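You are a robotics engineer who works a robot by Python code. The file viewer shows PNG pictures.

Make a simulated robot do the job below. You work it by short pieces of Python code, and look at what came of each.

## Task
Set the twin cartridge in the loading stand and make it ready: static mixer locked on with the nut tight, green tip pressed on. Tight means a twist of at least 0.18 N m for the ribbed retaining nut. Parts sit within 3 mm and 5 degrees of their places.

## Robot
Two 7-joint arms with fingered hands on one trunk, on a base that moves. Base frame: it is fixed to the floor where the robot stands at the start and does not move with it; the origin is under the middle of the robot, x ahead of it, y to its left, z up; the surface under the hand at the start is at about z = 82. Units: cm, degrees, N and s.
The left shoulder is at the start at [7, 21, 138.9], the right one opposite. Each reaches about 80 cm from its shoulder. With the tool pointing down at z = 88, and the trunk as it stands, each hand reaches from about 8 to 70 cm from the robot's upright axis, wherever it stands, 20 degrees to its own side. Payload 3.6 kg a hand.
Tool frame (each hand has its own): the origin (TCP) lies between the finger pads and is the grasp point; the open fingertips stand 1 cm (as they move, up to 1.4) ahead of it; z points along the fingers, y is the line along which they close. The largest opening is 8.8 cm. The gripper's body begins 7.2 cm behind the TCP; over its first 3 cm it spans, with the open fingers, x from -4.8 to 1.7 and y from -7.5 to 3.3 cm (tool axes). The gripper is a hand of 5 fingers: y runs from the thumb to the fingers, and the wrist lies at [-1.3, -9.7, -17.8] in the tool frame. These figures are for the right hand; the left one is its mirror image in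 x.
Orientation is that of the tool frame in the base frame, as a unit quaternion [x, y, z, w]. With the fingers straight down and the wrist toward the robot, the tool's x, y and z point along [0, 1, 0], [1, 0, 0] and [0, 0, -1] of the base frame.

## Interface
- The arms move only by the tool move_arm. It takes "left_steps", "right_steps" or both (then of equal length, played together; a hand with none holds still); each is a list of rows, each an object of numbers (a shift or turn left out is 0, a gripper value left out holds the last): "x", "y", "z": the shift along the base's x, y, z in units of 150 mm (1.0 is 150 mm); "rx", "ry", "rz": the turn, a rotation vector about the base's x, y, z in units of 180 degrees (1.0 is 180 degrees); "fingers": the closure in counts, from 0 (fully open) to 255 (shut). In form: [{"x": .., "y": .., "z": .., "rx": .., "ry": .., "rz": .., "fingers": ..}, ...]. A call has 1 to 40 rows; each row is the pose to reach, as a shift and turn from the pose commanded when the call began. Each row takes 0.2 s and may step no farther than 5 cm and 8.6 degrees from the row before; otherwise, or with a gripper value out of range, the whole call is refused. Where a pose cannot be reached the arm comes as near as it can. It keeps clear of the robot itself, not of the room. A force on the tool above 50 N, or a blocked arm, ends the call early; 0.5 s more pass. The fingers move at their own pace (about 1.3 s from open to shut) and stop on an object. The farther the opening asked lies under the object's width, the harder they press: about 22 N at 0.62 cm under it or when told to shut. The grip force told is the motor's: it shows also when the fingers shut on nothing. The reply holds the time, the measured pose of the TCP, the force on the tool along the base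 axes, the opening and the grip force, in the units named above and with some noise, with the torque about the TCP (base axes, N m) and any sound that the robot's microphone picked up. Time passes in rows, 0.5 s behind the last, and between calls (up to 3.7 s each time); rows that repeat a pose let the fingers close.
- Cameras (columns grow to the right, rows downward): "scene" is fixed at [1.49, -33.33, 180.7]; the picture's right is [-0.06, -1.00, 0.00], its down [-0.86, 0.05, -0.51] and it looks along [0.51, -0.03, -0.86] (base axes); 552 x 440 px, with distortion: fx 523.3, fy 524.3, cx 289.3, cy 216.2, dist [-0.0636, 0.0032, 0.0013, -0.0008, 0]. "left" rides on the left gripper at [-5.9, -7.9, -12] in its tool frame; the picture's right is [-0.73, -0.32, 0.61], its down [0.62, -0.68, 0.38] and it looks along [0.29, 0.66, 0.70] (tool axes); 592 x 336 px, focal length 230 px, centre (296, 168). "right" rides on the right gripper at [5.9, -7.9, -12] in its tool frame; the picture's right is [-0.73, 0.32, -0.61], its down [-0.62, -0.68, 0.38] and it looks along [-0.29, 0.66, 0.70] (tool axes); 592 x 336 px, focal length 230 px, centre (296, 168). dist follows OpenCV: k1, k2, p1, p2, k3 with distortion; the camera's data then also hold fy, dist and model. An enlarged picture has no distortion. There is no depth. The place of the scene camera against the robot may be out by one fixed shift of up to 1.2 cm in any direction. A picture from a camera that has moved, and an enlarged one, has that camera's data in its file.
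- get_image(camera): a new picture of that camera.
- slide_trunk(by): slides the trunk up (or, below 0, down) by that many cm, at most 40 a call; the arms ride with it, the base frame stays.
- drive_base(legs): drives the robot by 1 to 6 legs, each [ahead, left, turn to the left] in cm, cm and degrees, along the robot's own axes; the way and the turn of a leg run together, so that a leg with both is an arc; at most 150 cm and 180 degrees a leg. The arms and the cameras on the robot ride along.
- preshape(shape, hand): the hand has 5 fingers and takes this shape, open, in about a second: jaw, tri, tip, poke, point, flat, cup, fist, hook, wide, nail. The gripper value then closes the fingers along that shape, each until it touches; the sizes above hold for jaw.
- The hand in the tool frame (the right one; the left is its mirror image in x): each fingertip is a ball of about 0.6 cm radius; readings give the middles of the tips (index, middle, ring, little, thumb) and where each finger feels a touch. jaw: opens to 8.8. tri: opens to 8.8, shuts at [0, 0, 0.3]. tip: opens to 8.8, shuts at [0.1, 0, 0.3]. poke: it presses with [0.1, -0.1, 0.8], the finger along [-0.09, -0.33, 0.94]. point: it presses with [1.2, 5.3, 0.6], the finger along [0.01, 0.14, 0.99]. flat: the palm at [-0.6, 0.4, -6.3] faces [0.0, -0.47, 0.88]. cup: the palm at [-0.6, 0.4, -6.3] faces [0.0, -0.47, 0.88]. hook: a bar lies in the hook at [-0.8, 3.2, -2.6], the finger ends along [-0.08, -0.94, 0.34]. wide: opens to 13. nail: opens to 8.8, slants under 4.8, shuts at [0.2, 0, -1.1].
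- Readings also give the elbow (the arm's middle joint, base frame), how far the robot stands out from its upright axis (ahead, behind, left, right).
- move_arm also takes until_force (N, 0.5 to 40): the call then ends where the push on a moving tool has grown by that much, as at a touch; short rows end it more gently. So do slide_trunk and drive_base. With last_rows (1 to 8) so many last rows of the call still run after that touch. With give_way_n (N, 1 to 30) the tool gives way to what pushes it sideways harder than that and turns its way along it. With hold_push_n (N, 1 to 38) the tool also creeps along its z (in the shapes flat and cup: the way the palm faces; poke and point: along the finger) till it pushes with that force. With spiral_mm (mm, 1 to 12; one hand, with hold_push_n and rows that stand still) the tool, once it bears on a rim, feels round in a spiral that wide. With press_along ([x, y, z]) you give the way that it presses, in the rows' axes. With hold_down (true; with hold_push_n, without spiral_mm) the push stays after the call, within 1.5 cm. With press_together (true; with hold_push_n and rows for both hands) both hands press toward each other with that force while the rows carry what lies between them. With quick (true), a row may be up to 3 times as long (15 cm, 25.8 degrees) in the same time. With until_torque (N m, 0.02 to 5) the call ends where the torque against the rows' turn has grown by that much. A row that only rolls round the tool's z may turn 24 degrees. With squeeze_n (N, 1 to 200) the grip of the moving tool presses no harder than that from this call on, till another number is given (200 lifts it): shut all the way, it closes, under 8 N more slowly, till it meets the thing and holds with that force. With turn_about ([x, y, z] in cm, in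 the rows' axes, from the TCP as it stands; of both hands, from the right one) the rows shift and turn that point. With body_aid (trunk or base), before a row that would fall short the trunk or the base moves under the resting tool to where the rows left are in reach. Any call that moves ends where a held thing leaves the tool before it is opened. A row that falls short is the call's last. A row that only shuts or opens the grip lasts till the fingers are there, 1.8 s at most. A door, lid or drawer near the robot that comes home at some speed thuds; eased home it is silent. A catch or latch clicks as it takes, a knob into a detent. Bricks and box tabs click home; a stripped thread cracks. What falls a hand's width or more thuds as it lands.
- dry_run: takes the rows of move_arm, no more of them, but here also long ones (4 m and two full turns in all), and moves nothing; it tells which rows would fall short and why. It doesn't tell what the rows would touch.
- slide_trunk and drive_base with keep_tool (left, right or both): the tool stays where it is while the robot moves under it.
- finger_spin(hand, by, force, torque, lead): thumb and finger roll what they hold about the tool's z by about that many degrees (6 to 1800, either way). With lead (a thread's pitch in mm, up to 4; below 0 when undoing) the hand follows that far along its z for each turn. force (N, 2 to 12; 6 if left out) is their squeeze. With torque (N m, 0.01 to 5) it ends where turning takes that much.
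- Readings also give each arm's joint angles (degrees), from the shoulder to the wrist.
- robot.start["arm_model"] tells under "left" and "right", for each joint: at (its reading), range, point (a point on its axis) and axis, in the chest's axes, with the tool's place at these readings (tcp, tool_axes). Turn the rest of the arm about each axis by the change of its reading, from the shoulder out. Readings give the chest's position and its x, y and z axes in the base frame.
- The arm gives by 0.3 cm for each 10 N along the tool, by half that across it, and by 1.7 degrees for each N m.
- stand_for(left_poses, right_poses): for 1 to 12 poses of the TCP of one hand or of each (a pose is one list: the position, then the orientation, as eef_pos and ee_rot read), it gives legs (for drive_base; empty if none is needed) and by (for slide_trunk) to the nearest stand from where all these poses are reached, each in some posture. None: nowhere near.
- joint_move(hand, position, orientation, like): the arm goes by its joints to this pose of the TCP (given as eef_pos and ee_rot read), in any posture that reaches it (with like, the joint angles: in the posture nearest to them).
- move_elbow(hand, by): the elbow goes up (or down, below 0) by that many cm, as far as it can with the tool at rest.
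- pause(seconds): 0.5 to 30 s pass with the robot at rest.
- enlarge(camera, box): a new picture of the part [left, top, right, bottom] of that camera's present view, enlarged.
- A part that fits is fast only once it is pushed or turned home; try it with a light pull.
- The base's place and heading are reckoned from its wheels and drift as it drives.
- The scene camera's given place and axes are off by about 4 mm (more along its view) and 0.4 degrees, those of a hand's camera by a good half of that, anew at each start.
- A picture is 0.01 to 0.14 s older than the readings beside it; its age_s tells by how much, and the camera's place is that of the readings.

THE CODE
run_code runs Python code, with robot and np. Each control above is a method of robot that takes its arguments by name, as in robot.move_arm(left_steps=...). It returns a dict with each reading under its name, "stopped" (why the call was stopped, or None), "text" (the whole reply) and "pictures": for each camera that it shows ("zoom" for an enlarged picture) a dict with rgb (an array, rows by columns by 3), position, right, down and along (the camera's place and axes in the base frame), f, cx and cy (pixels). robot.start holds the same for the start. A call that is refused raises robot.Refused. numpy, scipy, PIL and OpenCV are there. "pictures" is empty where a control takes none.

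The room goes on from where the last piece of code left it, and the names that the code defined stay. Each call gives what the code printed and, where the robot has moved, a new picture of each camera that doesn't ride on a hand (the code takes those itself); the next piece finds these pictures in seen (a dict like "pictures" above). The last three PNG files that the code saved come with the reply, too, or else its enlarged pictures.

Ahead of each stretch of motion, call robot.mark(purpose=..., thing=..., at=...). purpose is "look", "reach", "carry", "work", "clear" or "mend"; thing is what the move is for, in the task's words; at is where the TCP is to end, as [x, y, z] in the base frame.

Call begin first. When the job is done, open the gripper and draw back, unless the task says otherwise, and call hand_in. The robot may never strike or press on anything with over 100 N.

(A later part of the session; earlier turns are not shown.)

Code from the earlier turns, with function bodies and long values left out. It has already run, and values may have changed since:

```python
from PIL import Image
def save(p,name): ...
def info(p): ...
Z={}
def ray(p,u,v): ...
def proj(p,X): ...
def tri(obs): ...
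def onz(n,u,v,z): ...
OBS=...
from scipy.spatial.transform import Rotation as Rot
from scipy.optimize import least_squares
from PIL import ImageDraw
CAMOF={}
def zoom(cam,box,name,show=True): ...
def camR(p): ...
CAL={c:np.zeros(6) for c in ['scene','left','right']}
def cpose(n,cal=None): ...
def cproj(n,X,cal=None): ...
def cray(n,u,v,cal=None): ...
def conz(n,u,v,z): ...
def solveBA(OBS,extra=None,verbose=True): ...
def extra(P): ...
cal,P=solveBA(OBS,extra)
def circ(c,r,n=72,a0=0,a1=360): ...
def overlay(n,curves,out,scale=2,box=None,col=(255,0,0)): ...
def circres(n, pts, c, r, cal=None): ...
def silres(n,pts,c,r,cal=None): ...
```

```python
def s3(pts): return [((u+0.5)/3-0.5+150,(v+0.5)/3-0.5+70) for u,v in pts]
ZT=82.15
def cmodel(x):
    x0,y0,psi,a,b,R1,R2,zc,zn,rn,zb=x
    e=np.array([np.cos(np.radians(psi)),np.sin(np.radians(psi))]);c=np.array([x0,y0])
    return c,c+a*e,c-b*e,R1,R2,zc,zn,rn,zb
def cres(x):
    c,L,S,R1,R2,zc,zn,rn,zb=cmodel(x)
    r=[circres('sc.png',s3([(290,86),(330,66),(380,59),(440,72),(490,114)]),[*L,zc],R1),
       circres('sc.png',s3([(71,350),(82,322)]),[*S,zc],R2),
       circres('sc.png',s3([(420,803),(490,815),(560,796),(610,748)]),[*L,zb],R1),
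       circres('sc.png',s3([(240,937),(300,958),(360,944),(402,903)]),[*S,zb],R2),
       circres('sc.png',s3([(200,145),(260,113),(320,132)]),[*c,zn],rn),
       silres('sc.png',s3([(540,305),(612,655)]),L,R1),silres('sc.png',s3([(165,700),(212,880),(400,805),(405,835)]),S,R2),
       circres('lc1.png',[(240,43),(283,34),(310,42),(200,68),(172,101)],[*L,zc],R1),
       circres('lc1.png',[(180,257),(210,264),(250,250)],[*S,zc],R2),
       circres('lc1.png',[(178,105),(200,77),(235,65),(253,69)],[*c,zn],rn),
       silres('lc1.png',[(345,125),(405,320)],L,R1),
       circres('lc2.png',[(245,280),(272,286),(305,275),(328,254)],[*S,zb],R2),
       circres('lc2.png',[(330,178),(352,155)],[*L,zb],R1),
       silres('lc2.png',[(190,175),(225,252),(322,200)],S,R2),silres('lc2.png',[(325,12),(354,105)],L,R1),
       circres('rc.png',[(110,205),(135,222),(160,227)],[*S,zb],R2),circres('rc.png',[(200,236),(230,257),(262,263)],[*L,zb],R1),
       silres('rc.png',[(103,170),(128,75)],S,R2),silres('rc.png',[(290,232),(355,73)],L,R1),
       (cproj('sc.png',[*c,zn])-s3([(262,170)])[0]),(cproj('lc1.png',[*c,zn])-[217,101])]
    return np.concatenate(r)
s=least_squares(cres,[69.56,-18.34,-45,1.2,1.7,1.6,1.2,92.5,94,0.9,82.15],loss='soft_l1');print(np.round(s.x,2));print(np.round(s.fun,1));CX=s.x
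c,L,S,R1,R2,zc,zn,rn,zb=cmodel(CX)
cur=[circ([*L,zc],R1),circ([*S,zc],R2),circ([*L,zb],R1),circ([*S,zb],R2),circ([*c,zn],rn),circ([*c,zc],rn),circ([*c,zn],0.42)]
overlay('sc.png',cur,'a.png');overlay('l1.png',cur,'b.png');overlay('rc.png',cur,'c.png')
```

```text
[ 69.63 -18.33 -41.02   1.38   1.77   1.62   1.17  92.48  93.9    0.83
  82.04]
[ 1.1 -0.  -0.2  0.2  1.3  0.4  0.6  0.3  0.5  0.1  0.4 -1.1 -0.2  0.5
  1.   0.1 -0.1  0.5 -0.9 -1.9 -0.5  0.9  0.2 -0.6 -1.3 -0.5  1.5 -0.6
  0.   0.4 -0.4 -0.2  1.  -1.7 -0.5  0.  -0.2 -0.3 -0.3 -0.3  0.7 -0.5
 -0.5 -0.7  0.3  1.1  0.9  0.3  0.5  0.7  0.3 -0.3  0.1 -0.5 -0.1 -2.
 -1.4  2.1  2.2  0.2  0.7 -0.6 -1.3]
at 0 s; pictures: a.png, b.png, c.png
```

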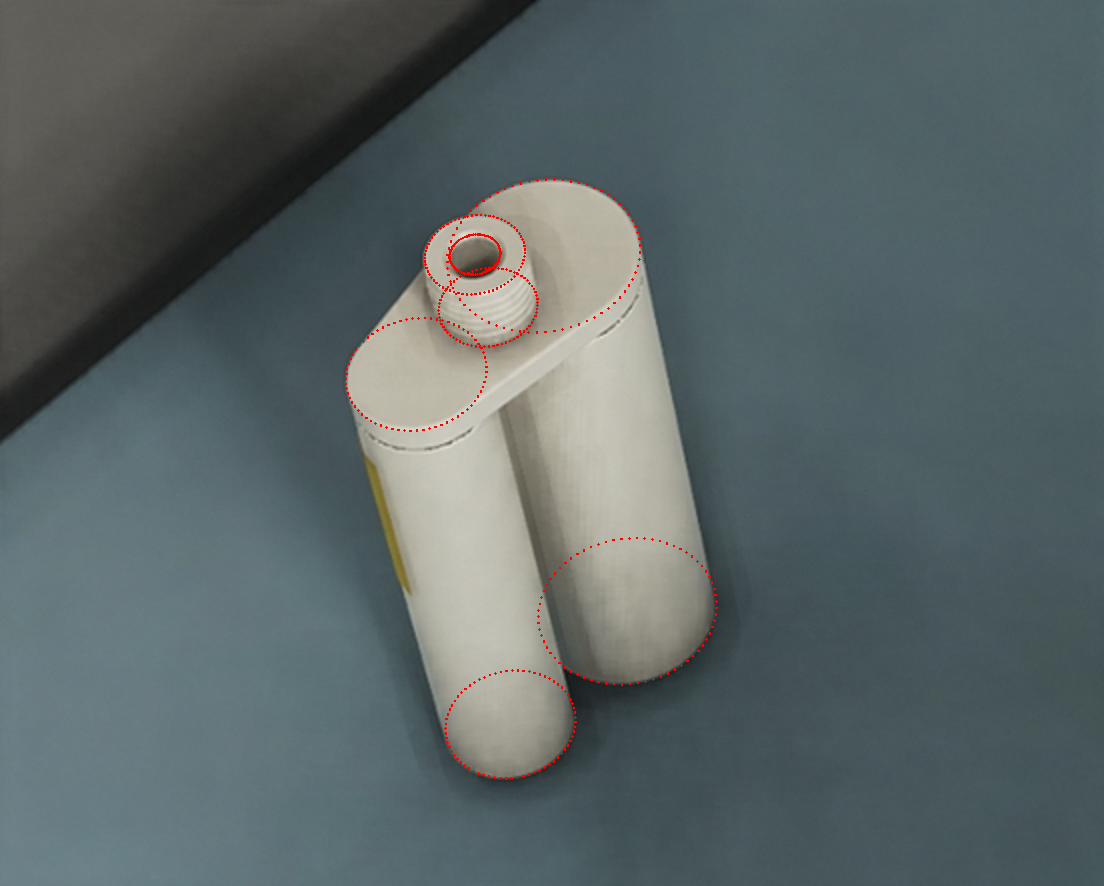

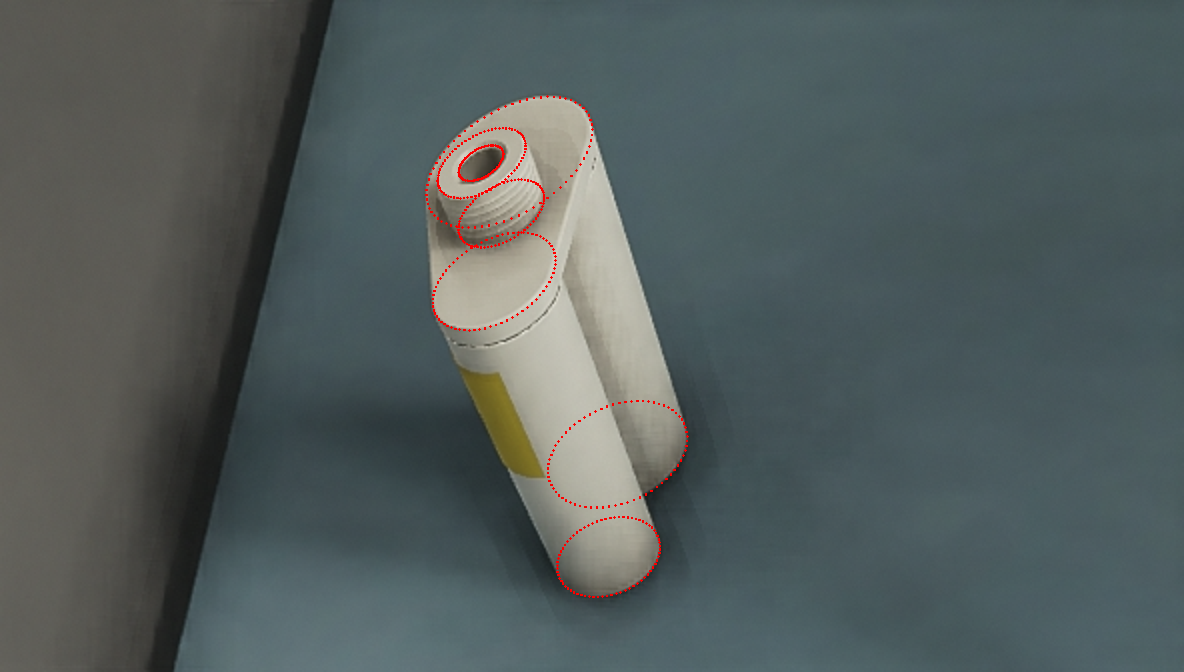

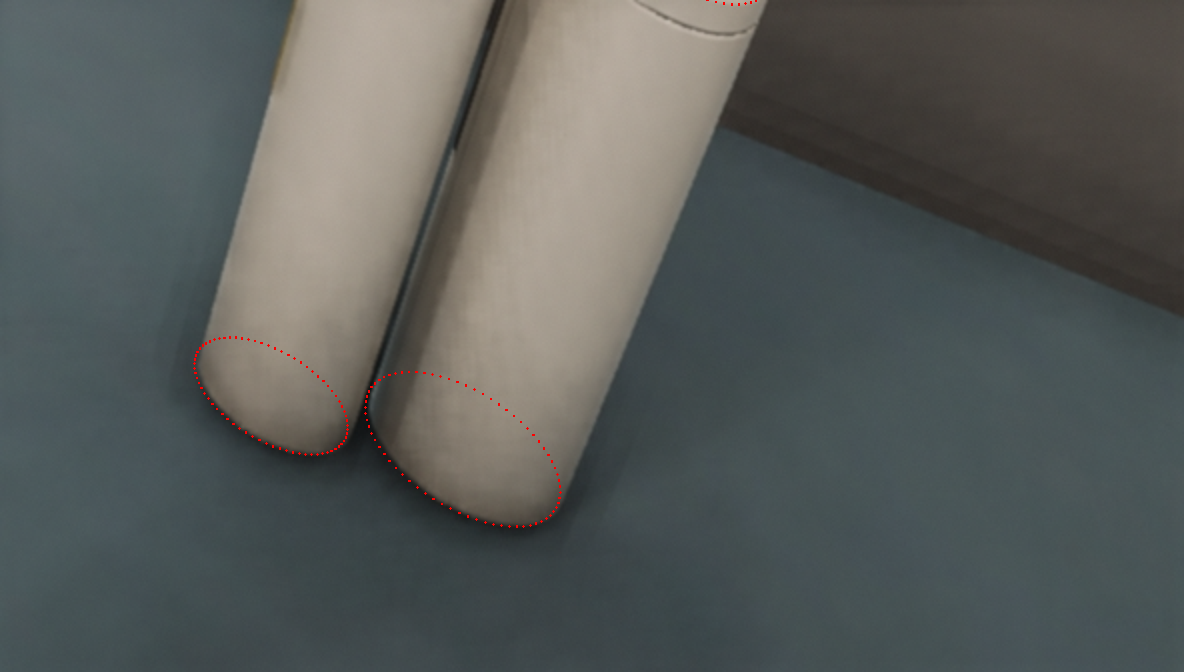

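```python
zoom('right',[160,182,228,258],'rs.png',show=False)
Image.fromarray(Z['rs.png']['rgb'][:,130:460]).resize((990,1008),Image.BICUBIC).save('a.png')
Image.fromarray(Z['ss.png']['rgb'][50:340,130:410]).resize((840,870),Image.BICUBIC).save('b.png')
print(info(Z['rs.png']))
```

```text
{'position': [27.41, -38.69, 118.66], 'right': [0.3244, -0.7255, 0.6069], 'down': [-0.6811, -0.6244, -0.3824], 'along': [0.6564, -0.2894, -0.6967], 'f': 1016.0, 'cx': 746.9, 'cy': -61.9, 'age_s': 0.035}
at 0 s; pictures: a.png, b.png
```

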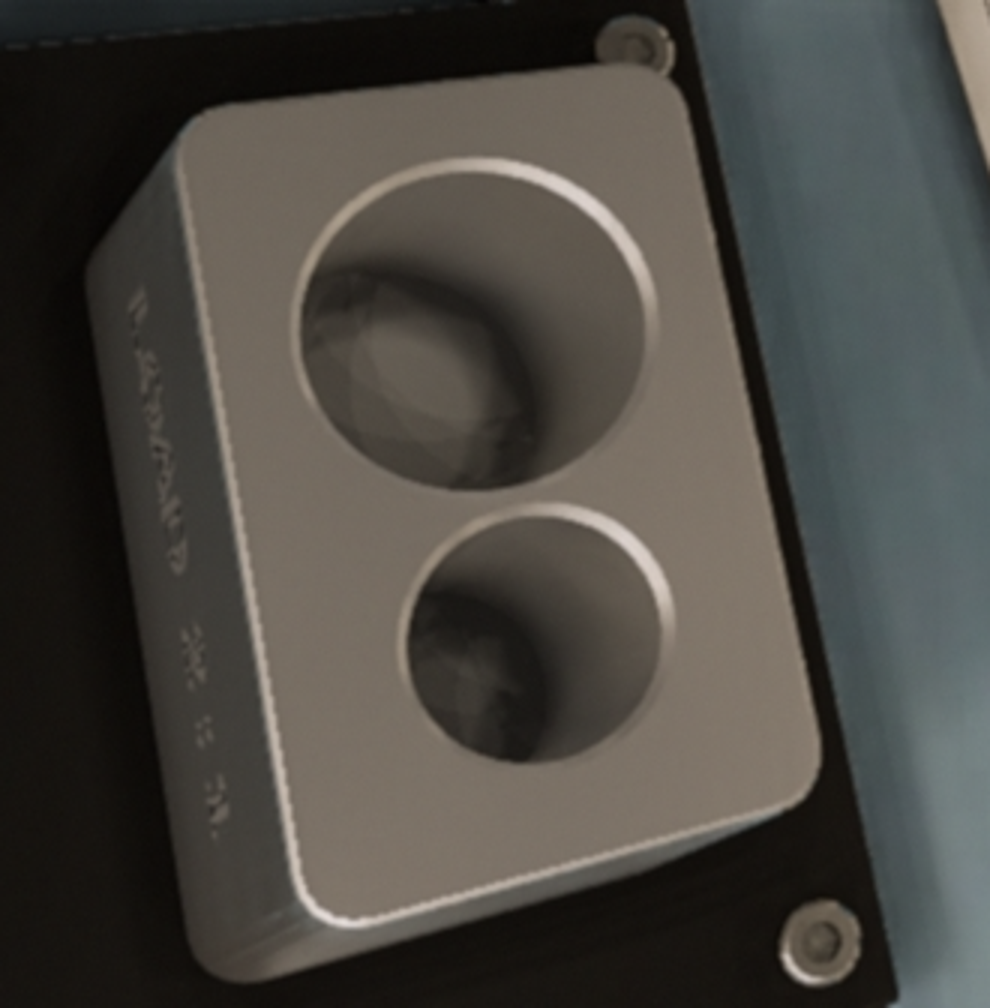

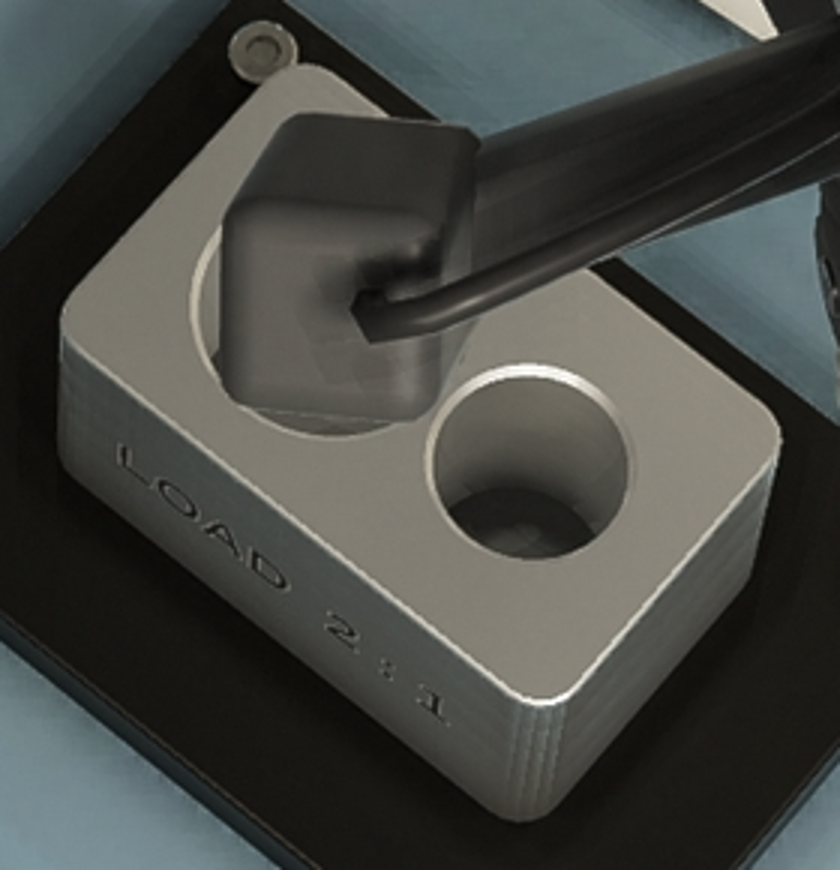

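```python
def sx(pts,x0,y0,k=3): return [((u+0.5)/k-0.5+x0,(v+0.5)/k-0.5+y0) for u,v in pts]
SC=np.mean([P['ss%d'%i] for i in (1,2,3,4)],0); print(SC)
eU=np.array([np.cos(np.radians(45.95)),np.sin(np.radians(45.95))])
def sres(x):
    z,a,b,r1,r2=x
    L=SC[:2]+a*eU;S=SC[:2]-b*eU
    return np.concatenate([circres('rs.png',sx([(290,330),(330,226),(400,171),(480,155),(570,180),(635,240),(659,320)],130,0),[*L,z],r1),
     circres('rs.png',sx([(396,645),(425,562),(480,516),(550,501),(625,526),(668,585),(675,625)],130,0),[*S,z],r2),
     circres('ss.png',sx([(424,455),(450,395),(525,363),(595,386),(628,425)],130,50),[*S,z],r2),
     circres('ss.png',sx([(190,300),(207,245),(203,360)],130,50),[*L,z],r1)])
s=least_squares(sres,[86.5,1.38,1.77,1.75,1.3]);print(np.round(s.x,2),np.round(s.fun,1));SX=s.x
print('sheet BL',conz('r3.png',100,112,82.6),'BR',conz('s3.png',290,98,82.6))
# small parts overlay
mx=P['mixfl'][:2];g=P['green'][:2];nt=P['nut'][:2];pk=P['pink'][:2]
cur=[circ([*mx,84.05],0.78),circ([*mx,83.8],0.78),circ([*mx,92.1],0.55),circ([*mx,93.3],0.25),circ([*g,85.2],0.72),circ([*g,83.8],0.72),circ([*nt,86.31],1.27),circ([*nt,86.31],0.57),circ([*nt,85.6],1.42),circ([*nt,83.8],1.42)]
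overlay('s1.png',cur,'a.png');overlay('s2.png',cur,'b.png');overlay('r4.png',cur,'c.png',scale=3,box=[190,10,380,336])
```

```text
[ 38.79678077 -41.70012799  83.07755212]
[87.    1.38  1.77  1.76  1.31] [-0.2  1.  -0.1 -0.6 -0.4 -0.5  0.2 -0.8  0.1  0.2  0.1 -0.2  0.2  0.4
 -0.1 -0.   0.   0.2 -0.   0.1  0.4  0.2]
sheet BL [ 50.70344983 -40.34778093  82.6       ] BR [ 23.72294427 -72.49203986  82.6       ]
at 0 s; pictures: a.png, b.png, c.png
```

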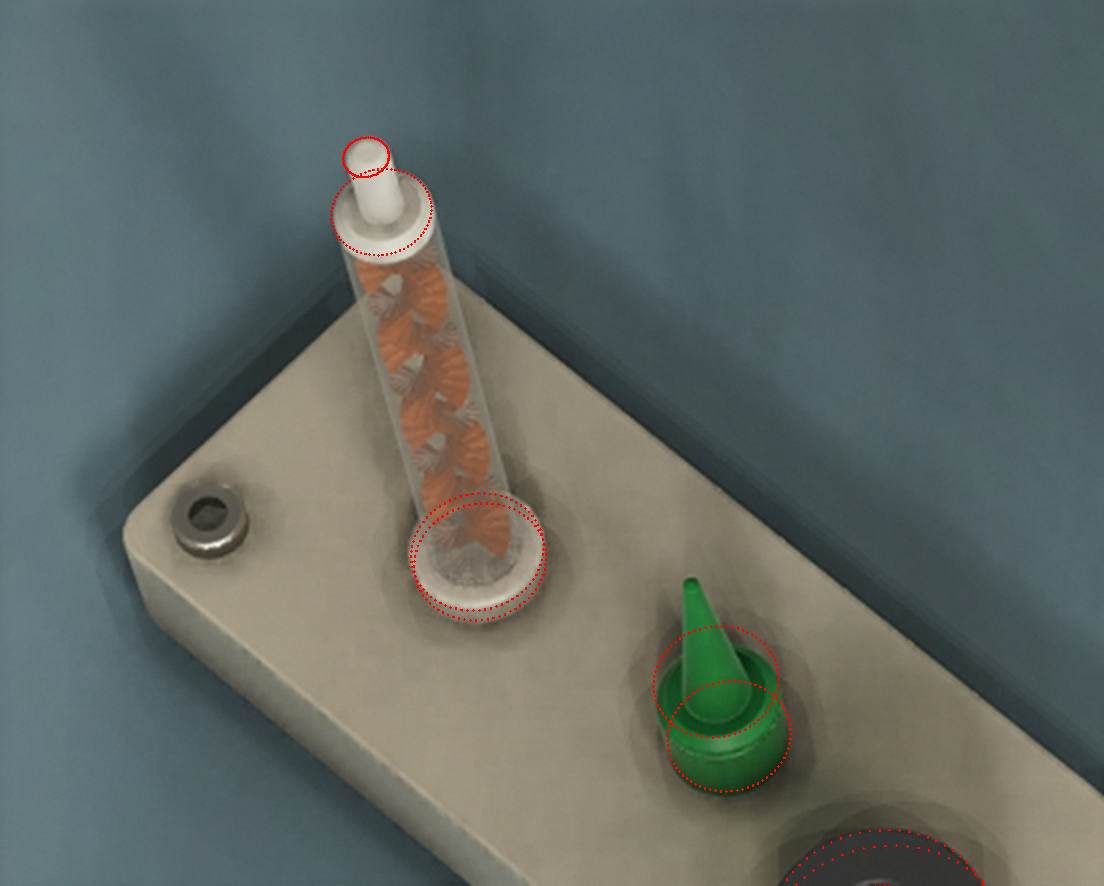

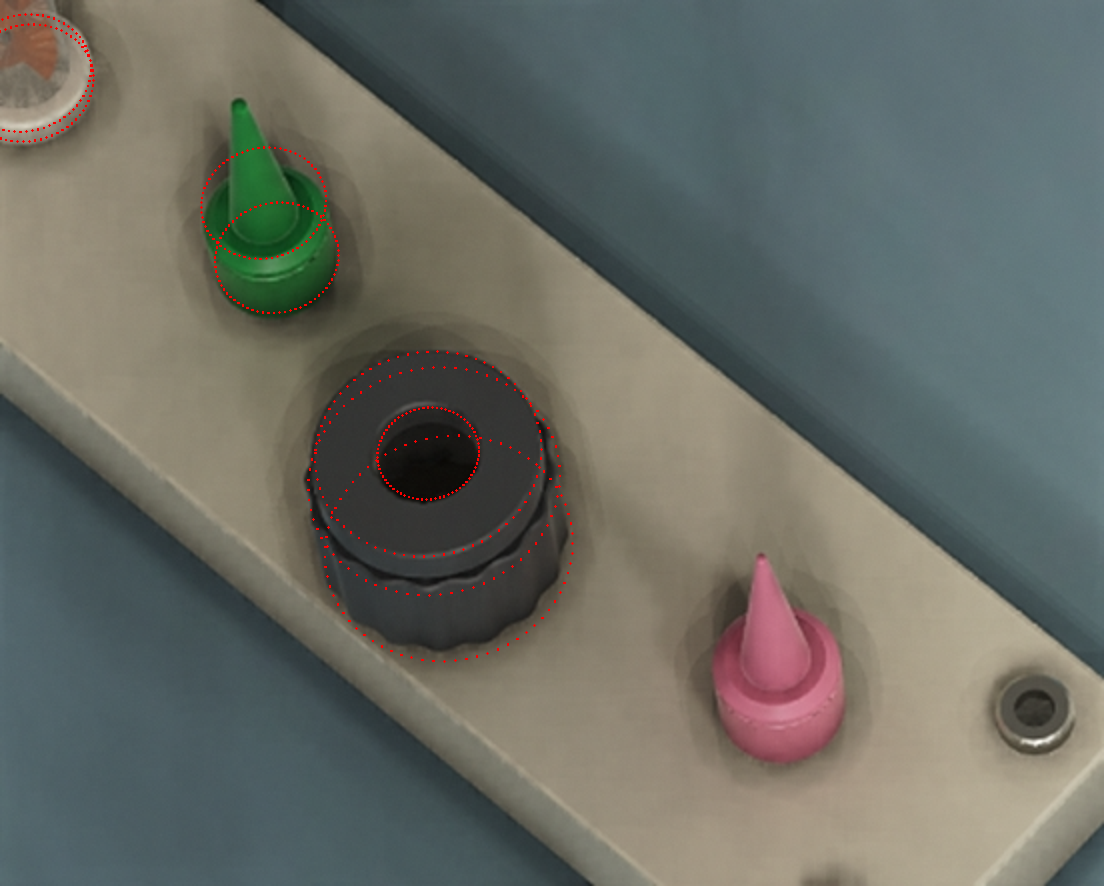

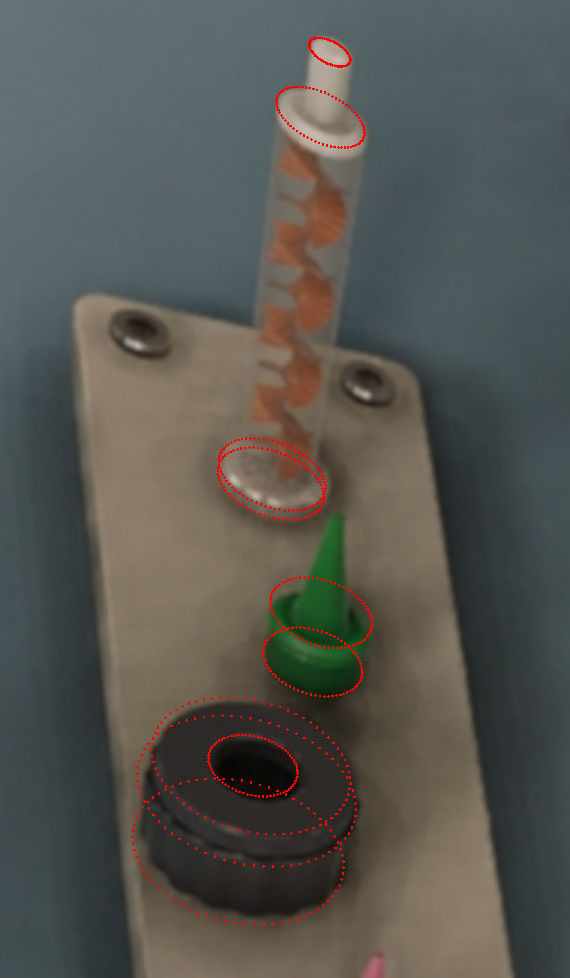

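```python
zoom('scene',[448,212,498,256],'a.png');zoom('scene',[498,238,552,296],'b.png')
AM=robot.start['arm_model']['right']
Q0=np.array(AM['at']);PT=np.array(AM['point']);AX=np.array(AM['axis']);AX/=np.linalg.norm(AX,axis=1)[:,None];RNG=np.array(AM['range'])
T0=np.array(AM['tcp']);R0=np.array(AM['tool_axes']).T
CH=np.array(robot.start['chest position'])
def fk(q):
    R=np.eye(3);t=np.zeros(3);pts=[]
    for i in range(7):
        pts.append(R@PT[i]+t)
        Ri=Rot.from_rotvec(AX[i]*np.radians(q[i]-Q0[i])).as_matrix()
        t=R@(PT[i]-Ri@PT[i])+t;R=R@Ri
    return R@T0+t,R@R0,np.array(pts)
RD=np.array([[0,1,0],[1,0,0],[0,0,-1.]]).T
def ori(yaw,tilt=0,pitch=0):
    # tilt>0: hand leans to its little-finger side; pitch>0: fingers point more ahead
    return Rot.from_euler('z',yaw,degrees=True).as_matrix()@Rot.from_euler('x',tilt,degrees=True).as_matrix()@Rot.from_euler('y',-pitch,degrees=True).as_matrix()@RD
print('up in tool',ori(0,30).T@[0,0,1])
def ik(p,R,dz=0,q0=None,w=0.02):
    q0=Q0 if q0 is None else q0
    mid=RNG.mean(1);half=(RNG[:,1]-RNG[:,0])/2
    def f(q):
        t,Rq,_=fk(q)
        return np.concatenate([t+CH+[0,0,dz]-p,Rot.from_matrix(Rq@R.T).as_rotvec()*30,w*((q-mid)/half)**3*5])
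    s=least_squares(f,np.clip(q0,RNG[:,0]+2.1,RNG[:,1]-2.1),bounds=(RNG[:,0]+2,RNG[:,1]-2))
    return s.x,np.linalg.norm(s.fun[:6])
for dz in (0,-6,-10,-14):
    q,e=ik(np.array([69.6,-18.3,91]),ori(-41),dz);print('pick',dz,np.round(q),round(e,2))
    q,e=ik(np.array([69.6,-18.3,97]),ori(-41),dz);print('  above',dz,np.round(q),round(e,2))
    q,e=ik(np.array([38.8,-41.7,98]),ori(46),dz);print('  place',dz,np.round(q),round(e,2))
    q,e=ik(np.array([38.8,-41.7,108]),ori(0),dz);print('  tip',dz,np.round(q),round(e,2))
for dz in (0,-10):
  q=Q0
  for yaw in range(-120,151,15):
    q,e=ik(np.array([38.8,-41.7,95.]),ori(yaw,33),dz);print('nut',dz,yaw,np.round(q),round(e,2),np.round(fk(q)[2][3]+CH+[0,0,dz]))
```

```text
up in tool [ 0.5        0.        -0.8660254]
pick 0 [ 58.  -2. -63.  11.  15. -47.  79.] 2.46
  above 0 [ 64.  -2. -70.  12.  26. -53.  75.] 0.04
  place 0 [-19.  71.  -6.  94. 103. -42. -60.] 0.0
  tip 0 [-37.  59.  28. 123.  52. -57.  18.] 0.0
pick -6 [ 64.  -2. -70.  12.  26. -53.  75.] 0.04
  above -6 [ 74.  12. -99.  42.  49. -64.  88.] 0.0
  place -6 [-29.  70.  14. 102.  98. -52. -53.] 0.0
  tip -6 [-40.  63.  40. 127.  60. -64.  19.] 0.0
pick -10 [ 70.  10. -93.  36.  44. -63.  85.] 0.0
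  above -10 [  82.   15. -107.   49.   57.  -66.   90.] 0.0
  place -10 [-33.  69.  24. 106.  98. -58. -49.] 0.0
  tip -10 [-42.  66.  48. 128.  65. -68.  21.] 0.0
pick -14 [  78.   14. -103.   46.   54.  -65.   89.] 0.0
  above -14 [  89.   16. -113.   54.   64.  -67.   91.] 0.0
  place -14 [-36.  70.  33. 108.  99. -63. -45.] 0.0
  tip -14 [-44.  69.  56. 129.  71. -73.  21.] 0.0
nut 0 -120 [ -3. -13.  25. 105. -52. -71. 109.] 0.0 [  8. -15. 109.]
nut 0 -105 [-12.  -5.  20. 110. -38. -66. 101.] 0.0 [  4. -19. 108.]
nut 0 -90 [-19.   4.  18. 113. -24. -60.  94.] 0.0 [ -0. -24. 109.]
nut 0 -75 [-24.  13.  18. 113.  -8. -51.  85.] 0.0 [ -3. -29. 111.]
nut 0 -60 [-27.  18.  20. 111.  11. -43.  66.] 0.0 [ -4. -32. 112.]
nut 0 -45 [-27.  22.  24. 106.  36. -41.  38.] 0.0 [ -3. -33. 113.]
nut 0 -30 [-26.  28.  24. 100.  59. -42.  14.] 0.0 [ -2. -37. 114.]
nut 0 -15 [-25.  39.  19.  92.  81. -43.  -7.] 0.0 [ -0. -41. 117.]
nut 0 0 [-20.  49.   9.  83. 101. -48. -26.] 0.0 [  3. -45. 120.]
nut 0 15 [-10.  57.  -6.  73. 115. -55. -43.] 0.0 [  7. -47. 122.]
nut 0 30 [  9.  62. -29.  63. 126. -64. -58.] 0.0 [ 12. -47. 124.]
nut 0 45 [ 31.  61. -58.  52. 134. -73. -72.] 0.0 [ 17. -47. 125.]
nut 0 60 [  59.   55. -110.   40.  159.  -79.  -91.] 0.01 [ 23. -45. 128.]
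nut 0 75 [  69.   52. -128.   44.  162.  -79. -100.] 1.65 [ 26. -44. 130.]
nut 0 90 [  75.   47. -141.   47.  162.  -79. -109.] 2.73 [ 28. -42. 131.]
nut 0 105 [  78.   43. -145.   50.  155.  -79. -115.] 3.36 [ 30. -41. 132.]
nut 0 120 [  79.   41. -145.   54.  145.  -79. -120.] 3.57 [ 30. -40. 132.]
nut 0 135 [  80.   38. -145.   57.  135.  -79. -125.] 3.3 [ 31. -39. 132.]
nut 0 150 [  81.   36. -145.   61.  125.  -79. -130.] 2.62 [ 32. -38. 133.]
nut -10 -120 [  5. -21.  29. 121. -55. -78.  89.] 0.0 [ 12. -12. 100.]
nut -10 -105 [ -3. -14.  27. 126. -38. -76.  79.] 0.0 [  8. -15.  99.]
nut -10 -90 [-11.  -4.  27. 129. -20. -74.  73.] 0.0 [  4. -20.  98.]
nut -10 -75 [-23.  16.  23. 130.  -0. -70.  78.] 0.0 [ -2. -30. 101.]
nut -10 -60 [-31.  30.  25. 127.  17. -59.  76.] 0.0 [ -4. -37. 105.]
nut -10 -45 [-33.  32.  30. 122.  37. -52.  53.] 0.0 [ -4. -38. 106.]
nut -10 -30 [-33.  37.  32. 116.  58. -51.  31.] 0.0 [ -4. -41. 108.]
nut -10 -15 [-32.  45.  30. 108.  79. -51.  10.] 0.0 [ -2. -44. 110.]
nut -10 0 [-31.  55.  25.  99.  98. -53. -10.] 0.0 [  1. -47. 113.]
nut -10 15 [-25.  66.  13.  90. 115. -56. -29.] 0.0 [  5. -49. 117.]
nut -10 30 [ -4.  75. -15.  81. 130. -63. -47.] 0.0 [  9. -50. 120.]
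nut -10 45 [ 36.  76. -61.  72. 138. -71. -61.] 0.0 [ 14. -50. 122.]
nut -10 60 [  69.   71. -102.   64.  145.  -79.  -75.] 0.0 [ 19. -49. 124.]
nut -10 75 [  94.   59. -145.   63.  162.  -79.  -93.] 1.05 [ 24. -47. 128.]
nut -10 90 [  96.   57. -145.   67.  153.  -79.  -98.] 3.0 [ 25. -46. 129.]
nut -10 105 [ -64.  134.    6.   79.  162.  -76. -114.] 5.86 [ 28. -43. 136.]
nut -10 120 [ -64.  143.    1.   81.  162.  -75. -125.] 5.88 [ 30. -39. 137.]
nut -10 135 [ -64.  145.    3.   84.  152.  -75. -129.] 5.67 [ 31. -38. 137.]
nut -10 150 [ -64.  145.    7.   88.  139.  -75. -132.] 5.26 [ 31. -38. 138.]
at 0 s; pictures: a.png, b.png
```

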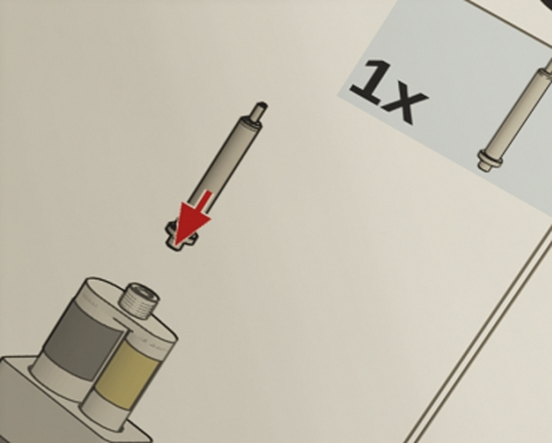

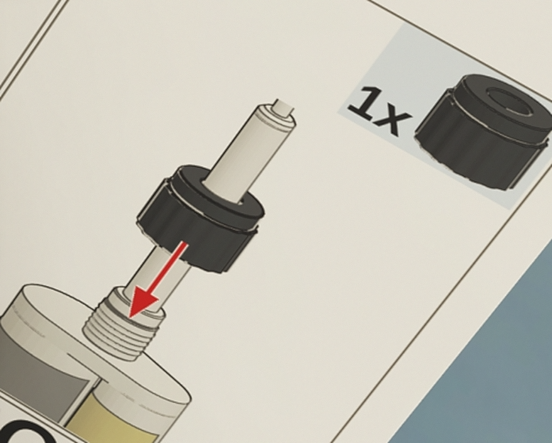

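```python
from scipy.spatial.transform import Slerp
LAST=dict(robot.start)
def pose(r=None,h='right'):
    r=r or LAST
    return np.array(r[h+'_eef_pos'],float),Rot.from_quat(r[h+'_ee_rot']).as_matrix()
def ypt(R):
    e=Rot.from_matrix(R@RD.T).as_euler('ZXY',degrees=True); return np.round([e[0],e[1],-e[2]],2)
def rep(r,h='right'):
    global LAST
    if h+'_eef_pos' in r: LAST=r
    p,R=pose(r,h)
    print('t',r.get('time_s'),'stopped',r['stopped'],'pos',p,'ypt',ypt(R),'F',r[h+'_wrist_force'],'T',r[h+'_torque'],'w',r[h+'_gripper_width'],'grip',r[h+'_finger_force'],'q',r[h+'_joint angles'])
    return r
def row(dp,dR=None,f=None):
    d={'x':float(dp[0]/15),'y':float(dp[1]/15),'z':float(dp[2]/15)}
    if dR is not None:
        rv=(Rot.from_matrix(dR).as_rotvec() if np.ndim(dR)==2 else np.array(dR))/np.pi
        d.update(rx=float(rv[0]),ry=float(rv[1]),rz=float(rv[2]))
    if f is not None: d['fingers']=float(f)
    return d
def bez(ctrl,t):
    c=[np.array(x,float) for x in ctrl]
    while len(c)>1: c=[(1-t)*a+t*b for a,b in zip(c[:-1],c[1:])]
    return c[0]
def path(p1,R1=None,via=(),f=None,f0=None,step=3.5,astep=7.5,nmin=2,start=None,h='right',rspan=(0,1)):
    p0,R0_=start or pose(h=h)
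    R1=R0_ if R1 is None else R1
    ctrl=[p0,*via,np.array(p1,float)]
    rv=Rot.from_matrix(R1@R0_.T).as_rotvec()
    def ease(u):
        a=0.25;v=1/(1-a)
        return v*u*u/(2*a) if u<a else (1-v*(1-u)**2/(2*a) if u>1-a else v*(u-a/2))
    ts=np.linspace(0,1,400);pp=np.array([bez(ctrl,t) for t in ts]);sl=np.r_[0,np.cumsum(np.linalg.norm(np.diff(pp,axis=0),axis=1))]
    for n in range(nmin,41):
        us=[ease(i/n) for i in range(n+1)]
        ps=np.array([bez(ctrl,np.interp(u*sl[-1],sl,ts)) if sl[-1]>1e-6 else p0 for u in us])
        ur=np.clip((np.array(us)-rspan[0])/(rspan[1]-rspan[0]),0,1)
        if np.linalg.norm(np.diff(ps,axis=0),axis=1).max()<=step and np.diff(ur).max()*np.degrees(np.linalg.norm(rv))<=astep: break
    return [row(ps[i]-p0,rv*ur[i],None if f is None else (f if f0 is None else f0+(f-f0)*min(1,1.3*i/n))) for i in range(1,n+1)]
def snap(cam,name,show=True):
    r=robot.get_image(camera=cam);p=r['pictures'][cam];Z[name]=p;CAMOF[name]=cam
    if show: save(p,name)
    return p
def zat(cam,X,half,name,show=True):
    snap(cam,'_t',False);u,v=cproj('_t',np.array(X,float));H,W=Z['_t']['rgb'].shape[:2];hw=half*W/H
    u=np.clip(u,hw,W-hw);v=np.clip(v,half,H-half)
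    return zoom(cam,[u-hw,v-half,u+hw,v+half],name,show)
Rp=ori(-41)
gc=np.array([69.63,-18.33,0])+0.2*Rp[:,0]
rows=path([gc[0],gc[1],108],Rp)
print(len(rows));print(robot.dry_run(right_steps=rows)['text'])
```

```text
17
every row is in reach
right fingertips at the last pose, as now bent (base frame): [[73.8, -20.9, 107.9], [72.9, -22.0, 107.8], [72.0, -23.0, 108.1], [71.0, -23.9, 109.7], [66.0, -14.7, 108.0]]
at 0 s; pictures: scene
```

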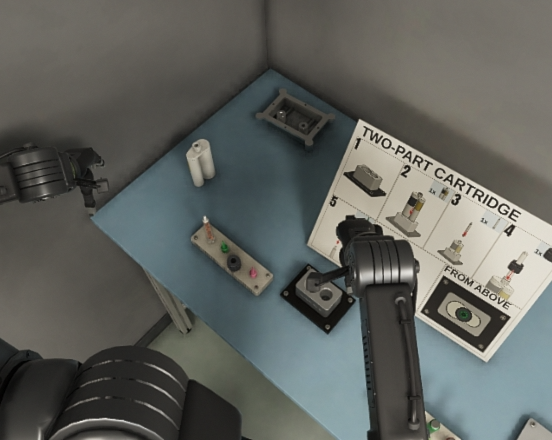

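```python
robot.mark(purpose='reach',thing='twin cartridge',at=[69.76,-18.18,90.6])
r=rep(robot.preshape(shape='tri',hand='right'));print(r['right_fingertips'])
r=rep(robot.move_arm(right_steps=path([gc[0],gc[1],107.5],Rp)))
snap('right','h1.png')
r=rep(robot.slide_trunk(by=-10));print(r['text'])
snap('right','h2.png');snap('left','h2l.png')
```

```text
t 0.9 stopped None pos [ 35.23 -44.66 106.61] ypt [-0.    0.16 -0.16] F [0.4, 1.0, 0.1] T [0.01, -0.01, 0.0] w 8.63 grip 0.0 q [-35.1, 42.8, 36.6, 122.2, 54.1, -65.1, -0.5]
[[0.73, 4.97, 0.14], [-0.65, 4.95, 0.24], [-2.1, -0.71, -4.27], [-3.06, -0.72, -4.67], [0.01, -4.97, 0.13]]
t 5.6 stopped None pos [ 69.89 -17.97 107.5 ] ypt [-40.97  -0.5    0.27] F [-0.1, -0.2, 0.8] T [0.0, 0.03, -0.02] w 8.63 grip 0.0 q [70.2, 15.2, -76.0, 50.7, 32.8, -76.7, 81.2]
t 6.7 stopped the arm was blocked (no touch is felt); the commanded pose is now the measured one pos [ 69.54 -18.16 106.13] ypt [-40.97  -0.56   0.12] F [0.1, 0.6, 0.2] T [0.0, 0.01, -0.01] w 8.63 grip 0.0 q [70.9, 15.3, -77.9, 50.5, 34.2, -76.1, 81.8]
time_s: 6.7
left_eef_pos: [53.52, -2.44, 102.66]
left_ee_rot: [0.707, 0.708, 0.0, -0.001]
left_wrist_force: [0.4, 0.9, 0.0]
left_torque: [-0.01, -0.03, -0.03]
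left_gripper_width: 8.77
left_finger_force: 0.1
left_shape: jaw
left_fingertips: [[-0.5, 4.91, 0.22], [0.87, 5.01, 0.32], [2.29, 5.06, 0.0], [3.54, 4.81, -1.62], [-0.06, -5.03, 0.07]]
left_joint angles: [60.6, 15.4, -84.5, 91.3, 25.4, -79.5, 79.2]
left_elbow: [33.67, 26.46, 122.98]
right_eef_pos: [69.54, -18.16, 106.13]
right_ee_rot: [0.91, 0.415, -0.004, 0.003]
right_wrist_force: [0.1, 0.6, 0.2]
right_torque: [0.0, 0.01, -0.01]
right_gripper_width: 8.63
right_finger_force: 0.0
right_shape: tri
right_fingertips: [[0.73, 4.97, 0.14], [-0.65, 4.95, 0.24], [-2.08, -0.61, -4.67], [-3.01, -0.64, -5.18], [0.01, -4.97, 0.13]]
right_joint angles: [70.9, 15.3, -77.9, 50.5, 34.2, -76.1, 81.8]
right_elbow: [35.98, -26.48, 128.26]
the left forearm leant on something, up to 21 N
trunk travel left (down, up): [-91.2, 2.8]
robot x, y, heading: [-0.0, 0.19, -0.1]
stands out: [74.8, 26.7, 32.3, 33.7]
chest position: [0.45, -0.08, 137.67]
chest axes: [[1.0, 0.0, -0.0031], [0.0, 1.0, 0.0008], [0.0031, -0.0008, 1.0]]
stops so far: 1
stopped: the arm was blocked (no touch is felt); the commanded pose is now the measured one
at 7 s; pictures: scene, h1.png, h2.png, h2l.png
```

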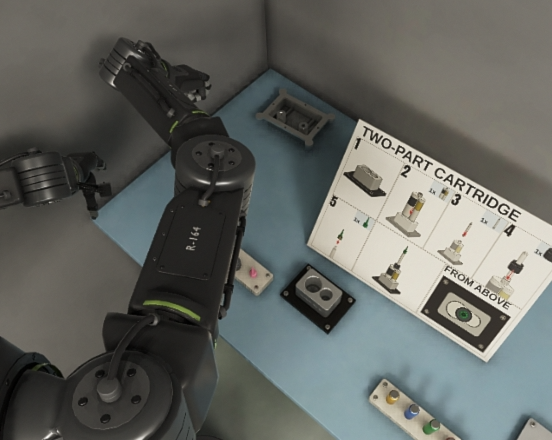

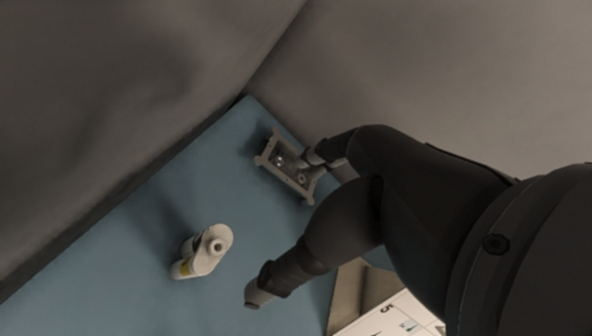

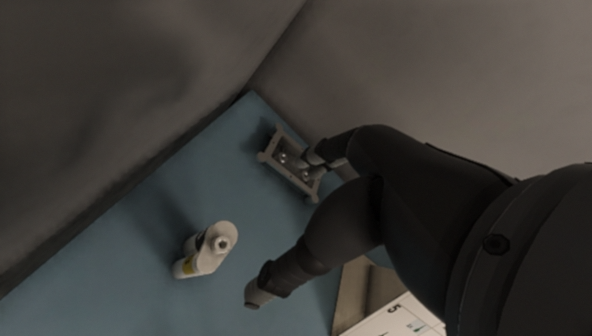

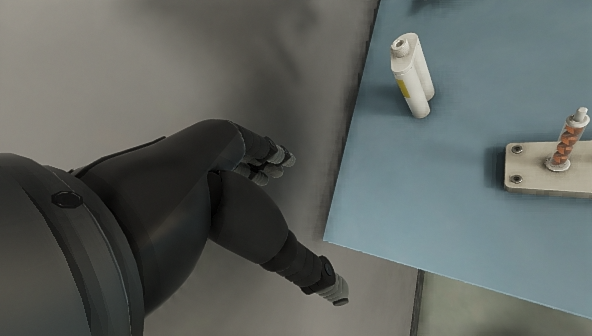

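```python
zoom('scene',[0,130,240,400],'a.png')
zoom('scene',[230,0,330,90],'b.png')
zoom('scene',[275,255,365,340],'ss2.png')
nW=eU
print('table left edge',P['corner'][:2]@nW,P['farcorner'][:2]@nW,'left elbow',np.array([33.67,26.46])@nW)
```

```text
table left edge 46.68374757095566 46.67834291999312 left elbow 42.42795823056411
at 7 s; pictures: a.png, b.png, ss2.png
```

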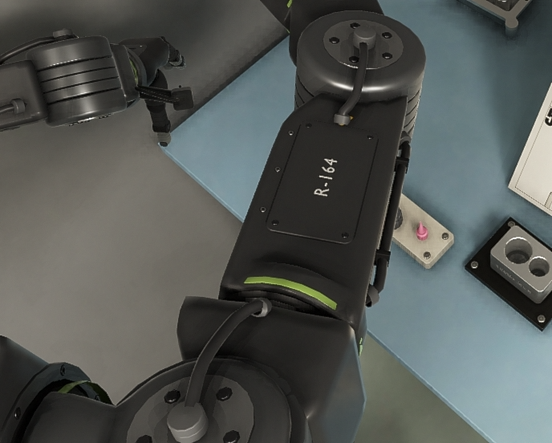

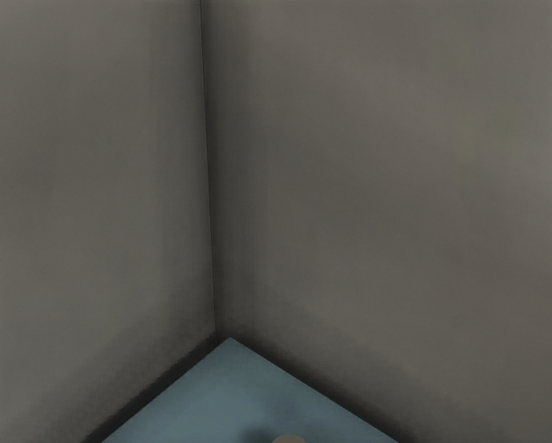

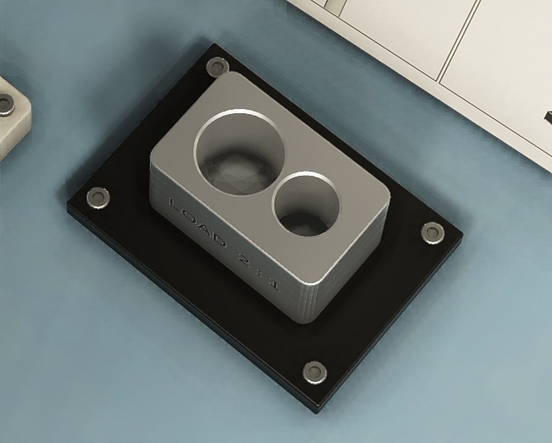

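```python
def vline(obs):
    A=[];b=[]
    for n,u,v in obs:
        o,d=cray(n,u,v);nn=np.array([-d[1],d[0]]);nn/=np.linalg.norm(nn);A.append(nn);b.append(nn@o[:2])
    return np.linalg.lstsq(np.array(A),np.array(b),rcond=None)[0]
cr=vline([('b.png',201,10),('b.png',215,320),('h1.png',306,2),('h1.png',250,79)]);print(cr,cr@nW)
Z['s0']=robot.start['pictures']['scene'];CAMOF['s0']='scene'
for z in (0,8): print(conz('s0',150,335,z)[:2]@nW)
pl,Rl=pose(h='left');print(pl,ypt(Rl))
def camview(h,p,R,pts):
    sgn=-1 if h=='left' else 1
    o=p+R@np.array([5.9*sgn,-7.9,-12]);
    if h=='left': M=np.array([[-0.73,-0.32,0.61],[0.62,-0.68,0.38],[0.29,0.66,0.70]]).T
    else: M=np.array([[-0.73,0.32,-0.61],[-0.62,-0.68,0.38],[-0.29,0.66,0.70]]).T
    d=(np.array(pts,float)-o)@(R@M)
    return np.round(o,1),np.round(np.stack([296+230*d[:,0]/d[:,2],168+230*d[:,1]/d[:,2],np.linalg.norm(d,axis=1)],1))
pts=[[38.8,-41.7,87],[38.8,-41.7,96],[38.8,-41.7,108],[52.4,-20.4,84],[52.4,-20.4,96],[46,-25.3,85],[69.6,-18.3,92]]
for p,y in [([47,-5,103],-45),([47,-5,103],-70),([45,-7,103],-80),([42,-5,103],-70)]:
    print(p,y,*camview('left',np.array(p,float),ori(y),pts))
    print(robot.dry_run(left_steps=path(p,ori(y),h='left'))['text'])
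```

```text
[105.34691237 -34.18393293] 48.677085628974325
50.73771815321514
47.43105853798564
[ 53.52  -2.44 102.66] [ 0.08  0.08 -0.08]
[47, -5, 103] -45 [ 37.2  -3.6 115. ] [[ 499.  -16.   48.]
 [ 499.  -96.   43.]
 [ 501. -301.   39.]
 [ 375.  141.   39.]
 [ 339.   95.   30.]
 [ 424.  105.   38.]
 [ 264.  134.   43.]]
every row is in reach
left fingertips at the last pose, as now bent (base frame): [[50.1, -8.6, 102.8], [51.1, -7.7, 102.7], [52.1, -6.7, 103.0], [52.9, -5.6, 104.6], [43.4, -1.3, 102.9]]
[47, -5, 103] -70 [ 38.8   0.4 115. ] [[ 378.   29.   51.]
 [ 357.  -19.   46.]
 [ 314. -116.   43.]
 [ 337.  161.   40.]
 [ 294.  126.   31.]
 [ 364.  120.   40.]
 [ 232.  188.   43.]]
every row is in reach
left fingertips at the last pose, as now bent (base frame): [[48.2, -9.6, 102.8], [49.5, -9.2, 102.7], [50.8, -8.7, 103.0], [52.0, -8.1, 104.6], [45.3, -0.1, 102.9]]
[45, -7, 103] -80 [ 37.8  -0.2 115. ] [[340.  60.  50.]
 [314.  22.  46.]
 [263. -54.  42.]
 [318. 187.  40.]
 [270. 159.  31.]
 [338. 144.  40.]
 [215. 228.  43.]]
every row is in reach
left fingertips at the last pose, as now bent (base frame): [[45.3, -11.7, 102.8], [46.7, -11.6, 102.7], [48.1, -11.3, 103.0], [49.4, -10.9, 104.6], [44.1, -1.9, 102.9]]
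[42, -5, 103] -70 [ 33.8   0.4 115. ] [[353.  46.  51.]
 [329.   4.  47.]
 [281. -78.  43.]
 [313. 171.  42.]
 [266. 141.  34.]
 [337. 133.  42.]
 [215. 196.  47.]]
every row is in reach
left fingertips at the last pose, as now bent (base frame): [[43.2, -9.6, 102.8], [44.5, -9.2, 102.7], [45.8, -8.7, 103.0], [47.0, -8.1, 104.6], [40.3, -0.1, 102.9]]
at 7 s; pictures: scene
```

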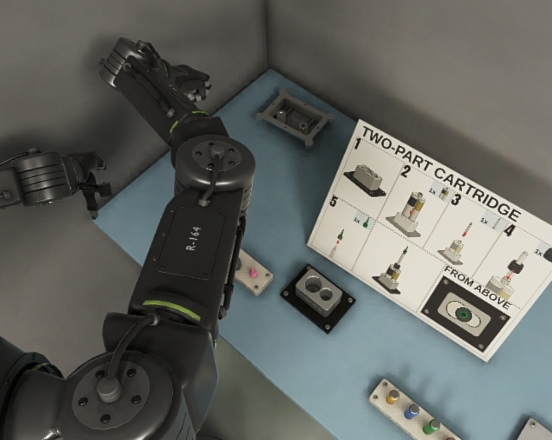

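```python
class Arm:
    def __init__(s,h):
        A=robot.start['arm_model'][h];s.Q0=np.array(A['at']);s.PT=np.array(A['point']);s.AX=np.array(A['axis']);s.AX/=np.linalg.norm(s.AX,axis=1)[:,None];s.RNG=np.array(A['range']);s.T0=np.array(A['tcp']);s.R0=np.array(A['tool_axes']).T
    def fk(s,q):
        R=np.eye(3);t=np.zeros(3);pts=[];ax=[]
        for i in range(7):
            pts.append(R@s.PT[i]+t);ax.append(R@s.AX[i])
            Ri=Rot.from_rotvec(s.AX[i]*np.radians(q[i]-s.Q0[i])).as_matrix()
            t=R@(s.PT[i]-Ri@s.PT[i])+t;R=R@Ri
        return R@s.T0+t,R@s.R0,np.array(pts),np.array(ax)
    def follow(s,q,rows,k=0.0,ch=None):
        q=np.array(q,float);p0,R0,_,_=s.fk(q);out=[]
        mid=s.RNG.mean(1);half=(s.RNG[:,1]-s.RNG[:,0])/2
        for rw in rows:
            p=p0+15*np.array([rw['x'],rw['y'],rw['z']]);R=Rot.from_rotvec(np.pi*np.array([rw.get('rx',0),rw.get('ry',0),rw.get('rz',0)])).as_matrix()@R0
            for it in range(6):
                t,Rq,pts,ax=s.fk(q);J=np.vstack([np.cross(ax,t-pts).T,ax.T*30]);e=np.r_[p-t,30*Rot.from_matrix(R@Rq.T).as_rotvec()]
                Jp=np.linalg.pinv(J);g=-k*((q-mid)/half)**7
                q=q+np.degrees(Jp@e+(np.eye(7)-Jp@J)@g)
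            out.append((q.copy(),s.fk(q)[2]+(ch if ch is not None else np.array(LAST['chest position']))))
        return out
AR,AL=Arm('right'),Arm('left')
rows0=path([gc[0],gc[1],107.5],Rp,start=pose(robot.start))
for k in (0,0.02,0.1): print(k,np.round(AR.follow(Q0,rows0,k)[-1][0]))
for p,y,pt,via in [([37,-4,103],-70,20,[[46,-9,103]]),([35,-6,103],-75,20,[[46,-9,103]]),([33,-5,104],-70,25,[[46,-7,103]])]:
    rows=path(p,ori(y,0,pt),via=via,h='left',rspan=(0.15,1))
    print(p,y,pt,*camview('left',np.array(p,float),ori(y,0,pt),pts))
    for k in (0,0.05):
        o=AL.follow(LAST['left_joint angles'],rows,k)
        print(k,np.round([x[1][3][:2]@nW for x in o],1),np.round(o[-1][0]),np.round(o[-1][1][3]))
    d=robot.dry_run(left_steps=rows);print(d['text'])
```

```text
0 [ 55.   2. -27.  49.  -9. -80.  60.]
0.02 [ 56.   4. -33.  49.  -3. -81.  63.]
0.1 [ 68.  14. -71.  49.  29. -77.  79.]
[37, -4, 103] -70 20 [ 27.5   4.8 111.6] [[371. 108.  54.]
 [347.  77.  51.]
 [307.  25.  48.]
 [323. 215.  45.]
 [278. 180.  39.]
 [348. 181.  44.]
 [234. 228.  52.]]
0 [42.5 42.3 42.1 41.9 42.5 43.2 43.8 44.5 45.2 45.9 46.5 47.2 47.8 48.1
 48.4 48.5] [  65.   40. -106.  120.   15.  -24.   49.] [ 30.  39. 126.]
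0.05 [42.7 42.8 42.8 42.9 43.6 44.3 44.9 45.5 46.1 46.7 47.3 47.9 48.3 48.6
 48.7 48.8] [  68.   39. -110.  120.    9.  -23.   57.] [ 31.  38. 127.]
every row is in reach
left fingertips at the last pose, as now bent (base frame): [[38.1, -8.4, 104.5], [39.5, -8.0, 104.5], [40.7, -7.4, 104.8], [41.7, -6.3, 106.2], [35.4, 0.6, 101.2]]
[35, -6, 103] -75 20 [ 26.3   3.6 111.6] [[351. 126.  53.]
 [326.  97.  50.]
 [284.  50.  47.]
 [308. 236.  45.]
 [260. 203.  39.]
 [332. 200.  44.]
 [217. 254.  52.]]
0 [42.5 42.3 42.1 41.7 42.3 42.9 43.5 44.1 44.8 45.4 45.9 46.5 47.1 47.5
 47.9 48.  48.1] [  66.   36. -108.  120.   17.  -23.   47.] [ 31.  37. 126.]
0.05 [42.7 42.8 42.8 42.7 43.4 44.1 44.7 45.2 45.8 46.3 46.8 47.2 47.7 48.
 48.2 48.3 48.4] [  70.   35. -112.  120.   11.  -22.   55.] [ 32.  37. 127.]
every row is in reach
left fingertips at the last pose, as now bent (base frame): [[35.7, -10.4, 104.5], [37.1, -10.2, 104.5], [38.4, -9.7, 104.8], [39.5, -8.7, 106.2], [33.8, -1.3, 101.2]]
[33, -5, 104] -70 25 [ 23.3   4.5 111.5] [[368. 135.  55.]
 [343. 106.  51.]
 [305.  61.  49.]
 [317. 239.  47.]
 [273. 204.  41.]
 [342. 206.  46.]
 [233. 248.  55.]]
0 [42.5 42.4 42.2 42.1 42.9 43.6 44.2 44.9 45.5 46.  46.5 47.  47.3 47.6
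 47.7 47.8] [  59.   41. -105.  127.   -2.  -27.   59.] [ 28.  39. 124.]
0.05 [42.7 42.9 42.9 43.1 44.  44.7 45.4 46.  46.5 47.  47.4 47.7 48.  48.1
 48.2 48.2] [  63.   40. -109.  127.   -7.  -27.   66.] [ 29.  39. 125.]
every row is in reach
left fingertips at the last pose, as now bent (base frame): [[34.0, -9.2, 105.9], [35.4, -8.9, 105.9], [36.7, -8.3, 106.2], [37.6, -7.0, 107.5], [31.4, -0.6, 101.8]]
at 7 s; pictures: scene
```

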